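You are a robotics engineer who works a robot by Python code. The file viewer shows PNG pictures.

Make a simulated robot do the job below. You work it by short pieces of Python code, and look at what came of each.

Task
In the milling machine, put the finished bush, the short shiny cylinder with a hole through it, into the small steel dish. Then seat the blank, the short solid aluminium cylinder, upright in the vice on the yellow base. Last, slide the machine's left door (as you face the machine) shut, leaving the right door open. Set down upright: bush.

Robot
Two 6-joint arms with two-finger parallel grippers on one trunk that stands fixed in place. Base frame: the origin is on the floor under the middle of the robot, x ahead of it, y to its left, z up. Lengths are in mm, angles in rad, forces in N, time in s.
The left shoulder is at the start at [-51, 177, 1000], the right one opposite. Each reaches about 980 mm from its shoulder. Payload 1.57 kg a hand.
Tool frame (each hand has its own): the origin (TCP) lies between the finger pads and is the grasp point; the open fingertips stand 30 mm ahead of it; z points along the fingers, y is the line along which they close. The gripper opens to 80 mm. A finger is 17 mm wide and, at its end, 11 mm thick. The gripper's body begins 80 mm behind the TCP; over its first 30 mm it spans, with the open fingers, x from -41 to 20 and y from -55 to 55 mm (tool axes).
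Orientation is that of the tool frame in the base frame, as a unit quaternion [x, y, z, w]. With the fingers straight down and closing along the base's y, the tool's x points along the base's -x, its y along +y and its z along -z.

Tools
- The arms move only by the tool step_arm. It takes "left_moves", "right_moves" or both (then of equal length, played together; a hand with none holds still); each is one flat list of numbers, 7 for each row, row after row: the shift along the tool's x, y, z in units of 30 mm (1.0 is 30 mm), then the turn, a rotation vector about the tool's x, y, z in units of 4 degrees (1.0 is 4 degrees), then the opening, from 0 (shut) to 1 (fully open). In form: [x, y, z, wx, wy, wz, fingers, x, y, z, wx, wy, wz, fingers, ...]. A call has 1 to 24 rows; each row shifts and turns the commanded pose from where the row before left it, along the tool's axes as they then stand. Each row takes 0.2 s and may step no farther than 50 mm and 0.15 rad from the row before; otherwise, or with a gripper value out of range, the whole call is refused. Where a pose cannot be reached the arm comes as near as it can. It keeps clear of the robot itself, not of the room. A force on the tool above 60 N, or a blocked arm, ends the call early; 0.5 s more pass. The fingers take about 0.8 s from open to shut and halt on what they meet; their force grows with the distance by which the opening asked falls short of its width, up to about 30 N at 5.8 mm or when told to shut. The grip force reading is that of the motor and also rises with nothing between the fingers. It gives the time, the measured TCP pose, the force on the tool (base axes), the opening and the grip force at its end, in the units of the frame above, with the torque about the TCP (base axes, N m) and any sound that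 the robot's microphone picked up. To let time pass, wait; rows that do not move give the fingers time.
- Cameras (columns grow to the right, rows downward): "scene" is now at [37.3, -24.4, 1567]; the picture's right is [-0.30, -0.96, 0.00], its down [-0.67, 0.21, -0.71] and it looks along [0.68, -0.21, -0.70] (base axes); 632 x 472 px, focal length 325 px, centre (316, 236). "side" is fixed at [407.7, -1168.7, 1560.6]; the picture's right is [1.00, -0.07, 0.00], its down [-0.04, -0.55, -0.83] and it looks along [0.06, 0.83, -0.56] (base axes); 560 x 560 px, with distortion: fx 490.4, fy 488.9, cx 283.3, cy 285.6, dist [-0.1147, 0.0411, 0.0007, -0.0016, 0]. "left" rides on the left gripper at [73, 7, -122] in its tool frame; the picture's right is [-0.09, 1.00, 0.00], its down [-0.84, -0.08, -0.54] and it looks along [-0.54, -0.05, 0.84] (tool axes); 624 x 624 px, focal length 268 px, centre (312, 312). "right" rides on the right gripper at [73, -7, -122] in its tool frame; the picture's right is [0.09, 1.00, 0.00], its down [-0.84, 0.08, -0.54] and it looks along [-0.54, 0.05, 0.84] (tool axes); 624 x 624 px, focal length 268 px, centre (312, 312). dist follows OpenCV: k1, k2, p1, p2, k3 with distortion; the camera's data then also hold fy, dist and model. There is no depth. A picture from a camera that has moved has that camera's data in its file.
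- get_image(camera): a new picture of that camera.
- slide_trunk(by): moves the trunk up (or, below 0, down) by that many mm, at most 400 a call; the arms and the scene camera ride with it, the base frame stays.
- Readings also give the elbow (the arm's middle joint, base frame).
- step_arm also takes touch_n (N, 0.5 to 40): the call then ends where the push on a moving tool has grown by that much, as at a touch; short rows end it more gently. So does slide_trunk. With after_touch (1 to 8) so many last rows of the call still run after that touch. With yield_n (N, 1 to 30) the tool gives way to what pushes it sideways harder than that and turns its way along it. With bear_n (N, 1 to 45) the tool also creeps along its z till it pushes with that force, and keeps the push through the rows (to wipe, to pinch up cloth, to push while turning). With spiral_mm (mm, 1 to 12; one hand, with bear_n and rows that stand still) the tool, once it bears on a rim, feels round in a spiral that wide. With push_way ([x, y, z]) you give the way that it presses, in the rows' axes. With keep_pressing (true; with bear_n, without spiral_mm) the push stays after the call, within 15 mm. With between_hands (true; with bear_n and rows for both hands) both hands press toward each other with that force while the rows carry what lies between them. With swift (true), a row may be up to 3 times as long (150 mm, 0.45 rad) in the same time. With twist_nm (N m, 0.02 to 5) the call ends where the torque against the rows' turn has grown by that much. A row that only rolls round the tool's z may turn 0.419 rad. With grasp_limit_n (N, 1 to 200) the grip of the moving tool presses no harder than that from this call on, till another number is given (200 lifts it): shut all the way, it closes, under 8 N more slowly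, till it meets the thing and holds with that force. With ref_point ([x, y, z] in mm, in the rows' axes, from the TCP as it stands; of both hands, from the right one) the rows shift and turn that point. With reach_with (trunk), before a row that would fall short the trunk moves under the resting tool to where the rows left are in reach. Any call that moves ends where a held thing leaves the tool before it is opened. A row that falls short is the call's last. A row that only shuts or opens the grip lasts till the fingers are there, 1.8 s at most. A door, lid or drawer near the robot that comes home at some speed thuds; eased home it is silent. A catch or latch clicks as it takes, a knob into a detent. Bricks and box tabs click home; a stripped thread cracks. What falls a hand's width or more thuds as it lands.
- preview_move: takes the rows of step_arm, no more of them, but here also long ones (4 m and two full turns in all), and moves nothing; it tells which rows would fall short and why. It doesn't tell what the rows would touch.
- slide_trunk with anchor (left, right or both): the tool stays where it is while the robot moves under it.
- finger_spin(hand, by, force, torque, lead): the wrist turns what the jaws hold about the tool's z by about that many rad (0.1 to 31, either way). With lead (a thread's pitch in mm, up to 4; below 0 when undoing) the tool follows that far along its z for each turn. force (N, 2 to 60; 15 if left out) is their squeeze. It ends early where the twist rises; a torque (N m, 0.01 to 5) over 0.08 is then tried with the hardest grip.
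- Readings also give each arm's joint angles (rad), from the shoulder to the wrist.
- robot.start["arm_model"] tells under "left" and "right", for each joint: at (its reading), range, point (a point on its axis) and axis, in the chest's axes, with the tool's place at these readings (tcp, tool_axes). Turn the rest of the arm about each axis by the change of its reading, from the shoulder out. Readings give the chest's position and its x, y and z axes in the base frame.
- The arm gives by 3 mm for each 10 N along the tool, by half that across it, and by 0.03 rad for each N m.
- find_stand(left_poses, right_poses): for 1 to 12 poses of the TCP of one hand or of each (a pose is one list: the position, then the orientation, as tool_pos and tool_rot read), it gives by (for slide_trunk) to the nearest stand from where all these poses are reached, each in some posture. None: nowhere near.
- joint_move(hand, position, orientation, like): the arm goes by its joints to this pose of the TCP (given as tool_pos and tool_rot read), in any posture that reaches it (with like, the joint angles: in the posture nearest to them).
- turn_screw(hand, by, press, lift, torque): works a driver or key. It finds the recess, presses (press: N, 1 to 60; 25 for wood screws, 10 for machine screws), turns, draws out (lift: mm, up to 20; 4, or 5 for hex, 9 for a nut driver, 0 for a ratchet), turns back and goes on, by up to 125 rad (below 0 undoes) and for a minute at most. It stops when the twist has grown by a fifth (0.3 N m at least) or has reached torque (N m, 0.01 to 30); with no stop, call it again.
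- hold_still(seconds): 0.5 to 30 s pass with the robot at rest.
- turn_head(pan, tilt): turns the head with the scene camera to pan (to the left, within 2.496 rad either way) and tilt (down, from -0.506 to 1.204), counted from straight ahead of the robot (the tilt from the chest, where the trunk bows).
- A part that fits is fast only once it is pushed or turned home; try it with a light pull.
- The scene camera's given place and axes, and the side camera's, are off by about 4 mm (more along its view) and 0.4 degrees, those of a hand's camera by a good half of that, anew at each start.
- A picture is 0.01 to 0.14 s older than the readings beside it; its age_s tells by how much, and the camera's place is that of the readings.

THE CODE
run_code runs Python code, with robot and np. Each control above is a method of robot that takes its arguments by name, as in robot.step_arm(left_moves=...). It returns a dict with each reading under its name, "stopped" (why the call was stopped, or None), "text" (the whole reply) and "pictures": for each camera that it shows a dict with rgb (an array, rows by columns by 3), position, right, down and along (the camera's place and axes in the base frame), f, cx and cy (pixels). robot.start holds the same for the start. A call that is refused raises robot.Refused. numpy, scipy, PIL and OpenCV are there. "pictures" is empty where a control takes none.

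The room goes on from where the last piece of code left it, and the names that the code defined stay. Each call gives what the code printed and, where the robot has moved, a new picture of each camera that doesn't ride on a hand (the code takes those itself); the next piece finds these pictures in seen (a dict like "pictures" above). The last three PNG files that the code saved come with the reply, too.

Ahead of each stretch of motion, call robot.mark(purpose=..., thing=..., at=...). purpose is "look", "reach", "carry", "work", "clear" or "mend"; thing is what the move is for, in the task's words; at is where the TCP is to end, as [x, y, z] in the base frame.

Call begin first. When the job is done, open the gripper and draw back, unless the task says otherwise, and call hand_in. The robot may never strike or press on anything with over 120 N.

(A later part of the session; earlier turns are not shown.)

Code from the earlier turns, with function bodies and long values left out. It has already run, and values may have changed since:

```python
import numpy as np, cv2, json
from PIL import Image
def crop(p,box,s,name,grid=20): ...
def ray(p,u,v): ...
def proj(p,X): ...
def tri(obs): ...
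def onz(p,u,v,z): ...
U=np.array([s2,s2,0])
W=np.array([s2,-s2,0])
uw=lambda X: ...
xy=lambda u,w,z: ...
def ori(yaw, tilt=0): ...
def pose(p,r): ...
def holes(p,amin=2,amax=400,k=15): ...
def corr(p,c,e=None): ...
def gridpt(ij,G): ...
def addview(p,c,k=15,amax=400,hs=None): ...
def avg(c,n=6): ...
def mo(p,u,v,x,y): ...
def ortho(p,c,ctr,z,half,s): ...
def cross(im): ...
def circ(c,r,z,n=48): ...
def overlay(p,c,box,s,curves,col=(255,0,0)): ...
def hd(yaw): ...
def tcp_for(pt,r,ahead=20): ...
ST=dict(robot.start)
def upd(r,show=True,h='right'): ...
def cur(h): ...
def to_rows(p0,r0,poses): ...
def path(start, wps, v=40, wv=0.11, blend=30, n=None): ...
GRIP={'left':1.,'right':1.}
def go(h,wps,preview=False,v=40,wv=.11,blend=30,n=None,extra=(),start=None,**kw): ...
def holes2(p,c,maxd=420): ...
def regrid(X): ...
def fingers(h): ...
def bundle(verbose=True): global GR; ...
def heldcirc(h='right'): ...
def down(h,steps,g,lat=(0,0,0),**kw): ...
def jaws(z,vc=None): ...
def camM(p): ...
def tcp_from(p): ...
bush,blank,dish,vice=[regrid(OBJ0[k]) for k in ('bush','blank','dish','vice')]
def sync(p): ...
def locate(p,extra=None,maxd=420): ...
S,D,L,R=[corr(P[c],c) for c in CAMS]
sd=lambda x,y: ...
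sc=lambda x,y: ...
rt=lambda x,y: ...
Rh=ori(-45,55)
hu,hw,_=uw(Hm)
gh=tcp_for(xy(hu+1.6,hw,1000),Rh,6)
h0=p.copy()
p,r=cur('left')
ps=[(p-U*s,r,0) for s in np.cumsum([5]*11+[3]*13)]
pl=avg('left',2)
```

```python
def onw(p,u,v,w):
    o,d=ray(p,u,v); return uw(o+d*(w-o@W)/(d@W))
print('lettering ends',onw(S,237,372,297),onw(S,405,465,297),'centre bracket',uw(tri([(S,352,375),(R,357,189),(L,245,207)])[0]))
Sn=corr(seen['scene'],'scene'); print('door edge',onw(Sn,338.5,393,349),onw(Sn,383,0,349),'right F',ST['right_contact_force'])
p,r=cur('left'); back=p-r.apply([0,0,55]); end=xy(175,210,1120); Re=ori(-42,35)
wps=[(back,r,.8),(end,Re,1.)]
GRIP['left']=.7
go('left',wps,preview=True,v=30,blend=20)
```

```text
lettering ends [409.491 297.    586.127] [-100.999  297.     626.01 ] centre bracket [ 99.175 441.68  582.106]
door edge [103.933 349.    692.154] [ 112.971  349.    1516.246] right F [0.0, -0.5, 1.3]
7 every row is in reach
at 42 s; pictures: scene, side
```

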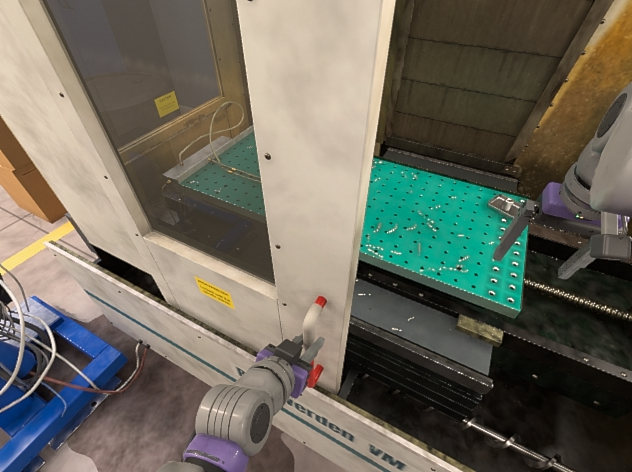

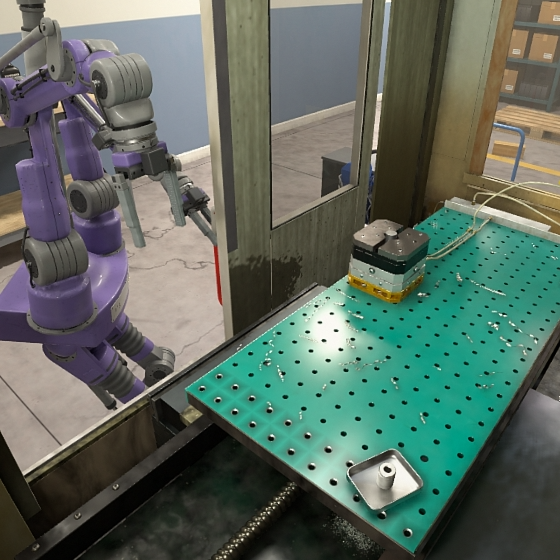

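```python
before=avg('scene',3)
robot.mark(purpose='clear',thing='left door',at=[float(v) for v in end])
ps=[(p,r,.7)]+path((p,r,.7),wps,v=30,blend=20)
upd(robot.step_arm(left_moves=to_rows(p,r,ps)),h='left'); GRIP['left']=1.
after=avg('scene',3); sdn=avg('side',4)
for im in (before,after):
    row=im['rgb'][200,350:390,0].astype(float); g=-np.diff(row); i=g.argmax(); u=351+(g[i-1:i+2]*np.arange(i-1,i+2)).sum()/g[i-1:i+2].sum()
    print('edge',u,onw(corr(im,'scene'),u,200.5,380))
M=Image.new('RGB',(1400,700)); M.paste(overlay(sdn,'side',(365,210,415,260),14,[circ(vice,12,1075)]),(0,0)); M.paste(overlay(sdn,'side',(335,430,435,530),7,[]),(700,0)); M.save('a.png')
```

```text
t 45.5 stopped None | pos [269.1, -24.3, 1119.7] rot [0.345, 0.889, -0.111, 0.281] F [-0.3, -0.3, 0.4] T [0.0, -0.03, 0.02] gap 78.8 0.0 q [-0.559, -0.607, 0.0, 1.424, 0.068, 0.855, -0.237] chest [-81.3, 0.6, 1004.7]
["left joints allow a turn about the tool's z of: [2.793, -3.142]"]
edge 367.13186813186815 [ 111.405  380.    1294.043]
edge 365.3918918918919 [ 112.322  380.    1292.952]
at 46 s; pictures: scene, side, a.png
```

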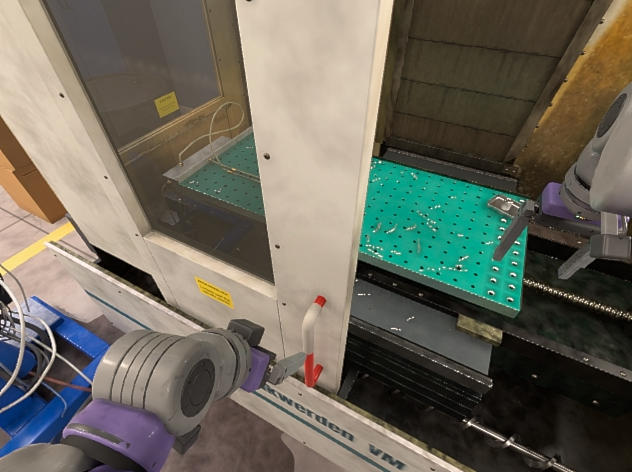

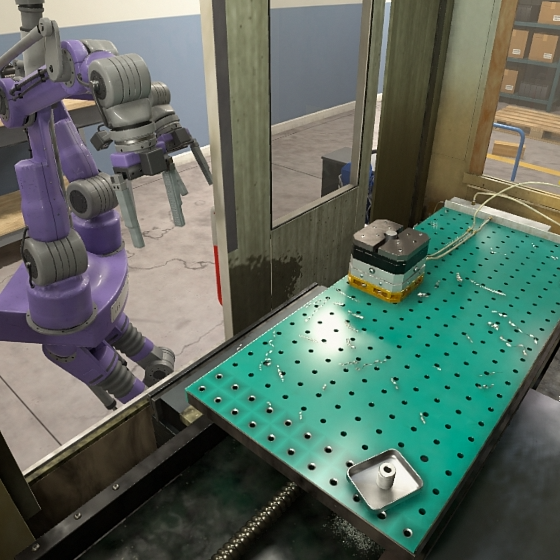

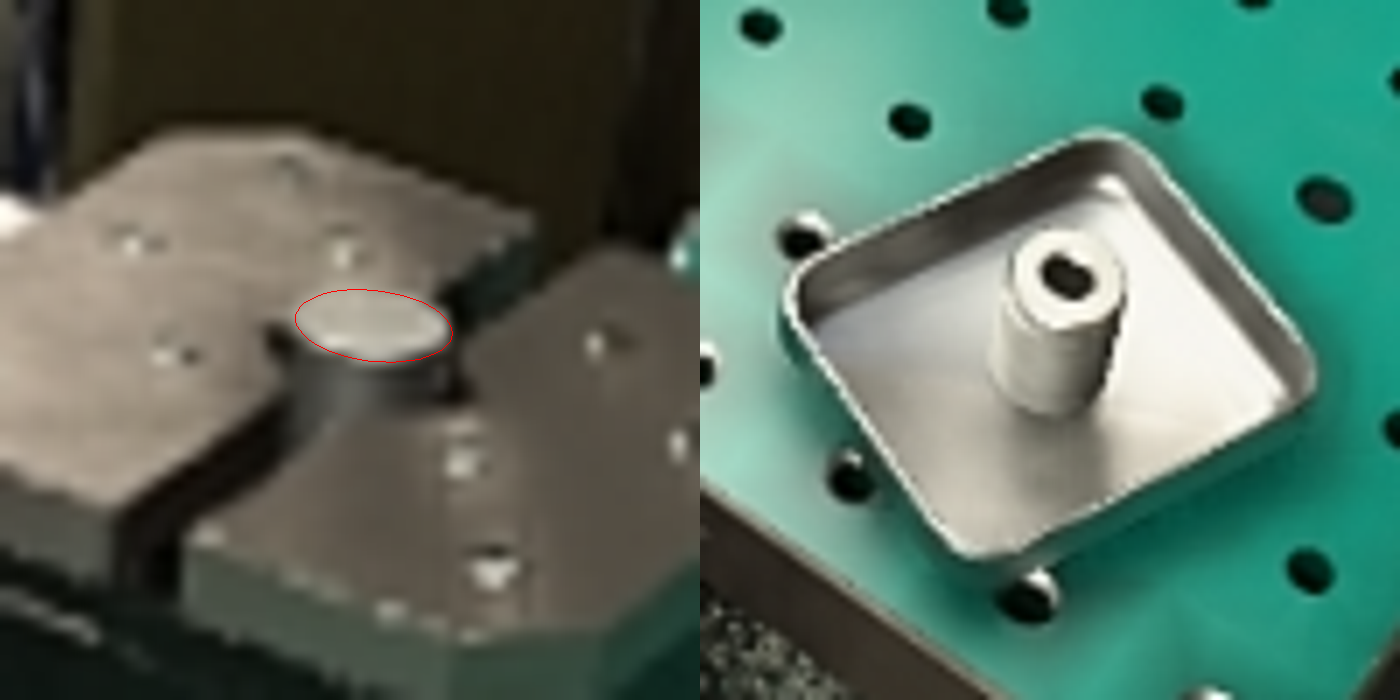

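Request:
hand_in()

```text
Handed in.
```

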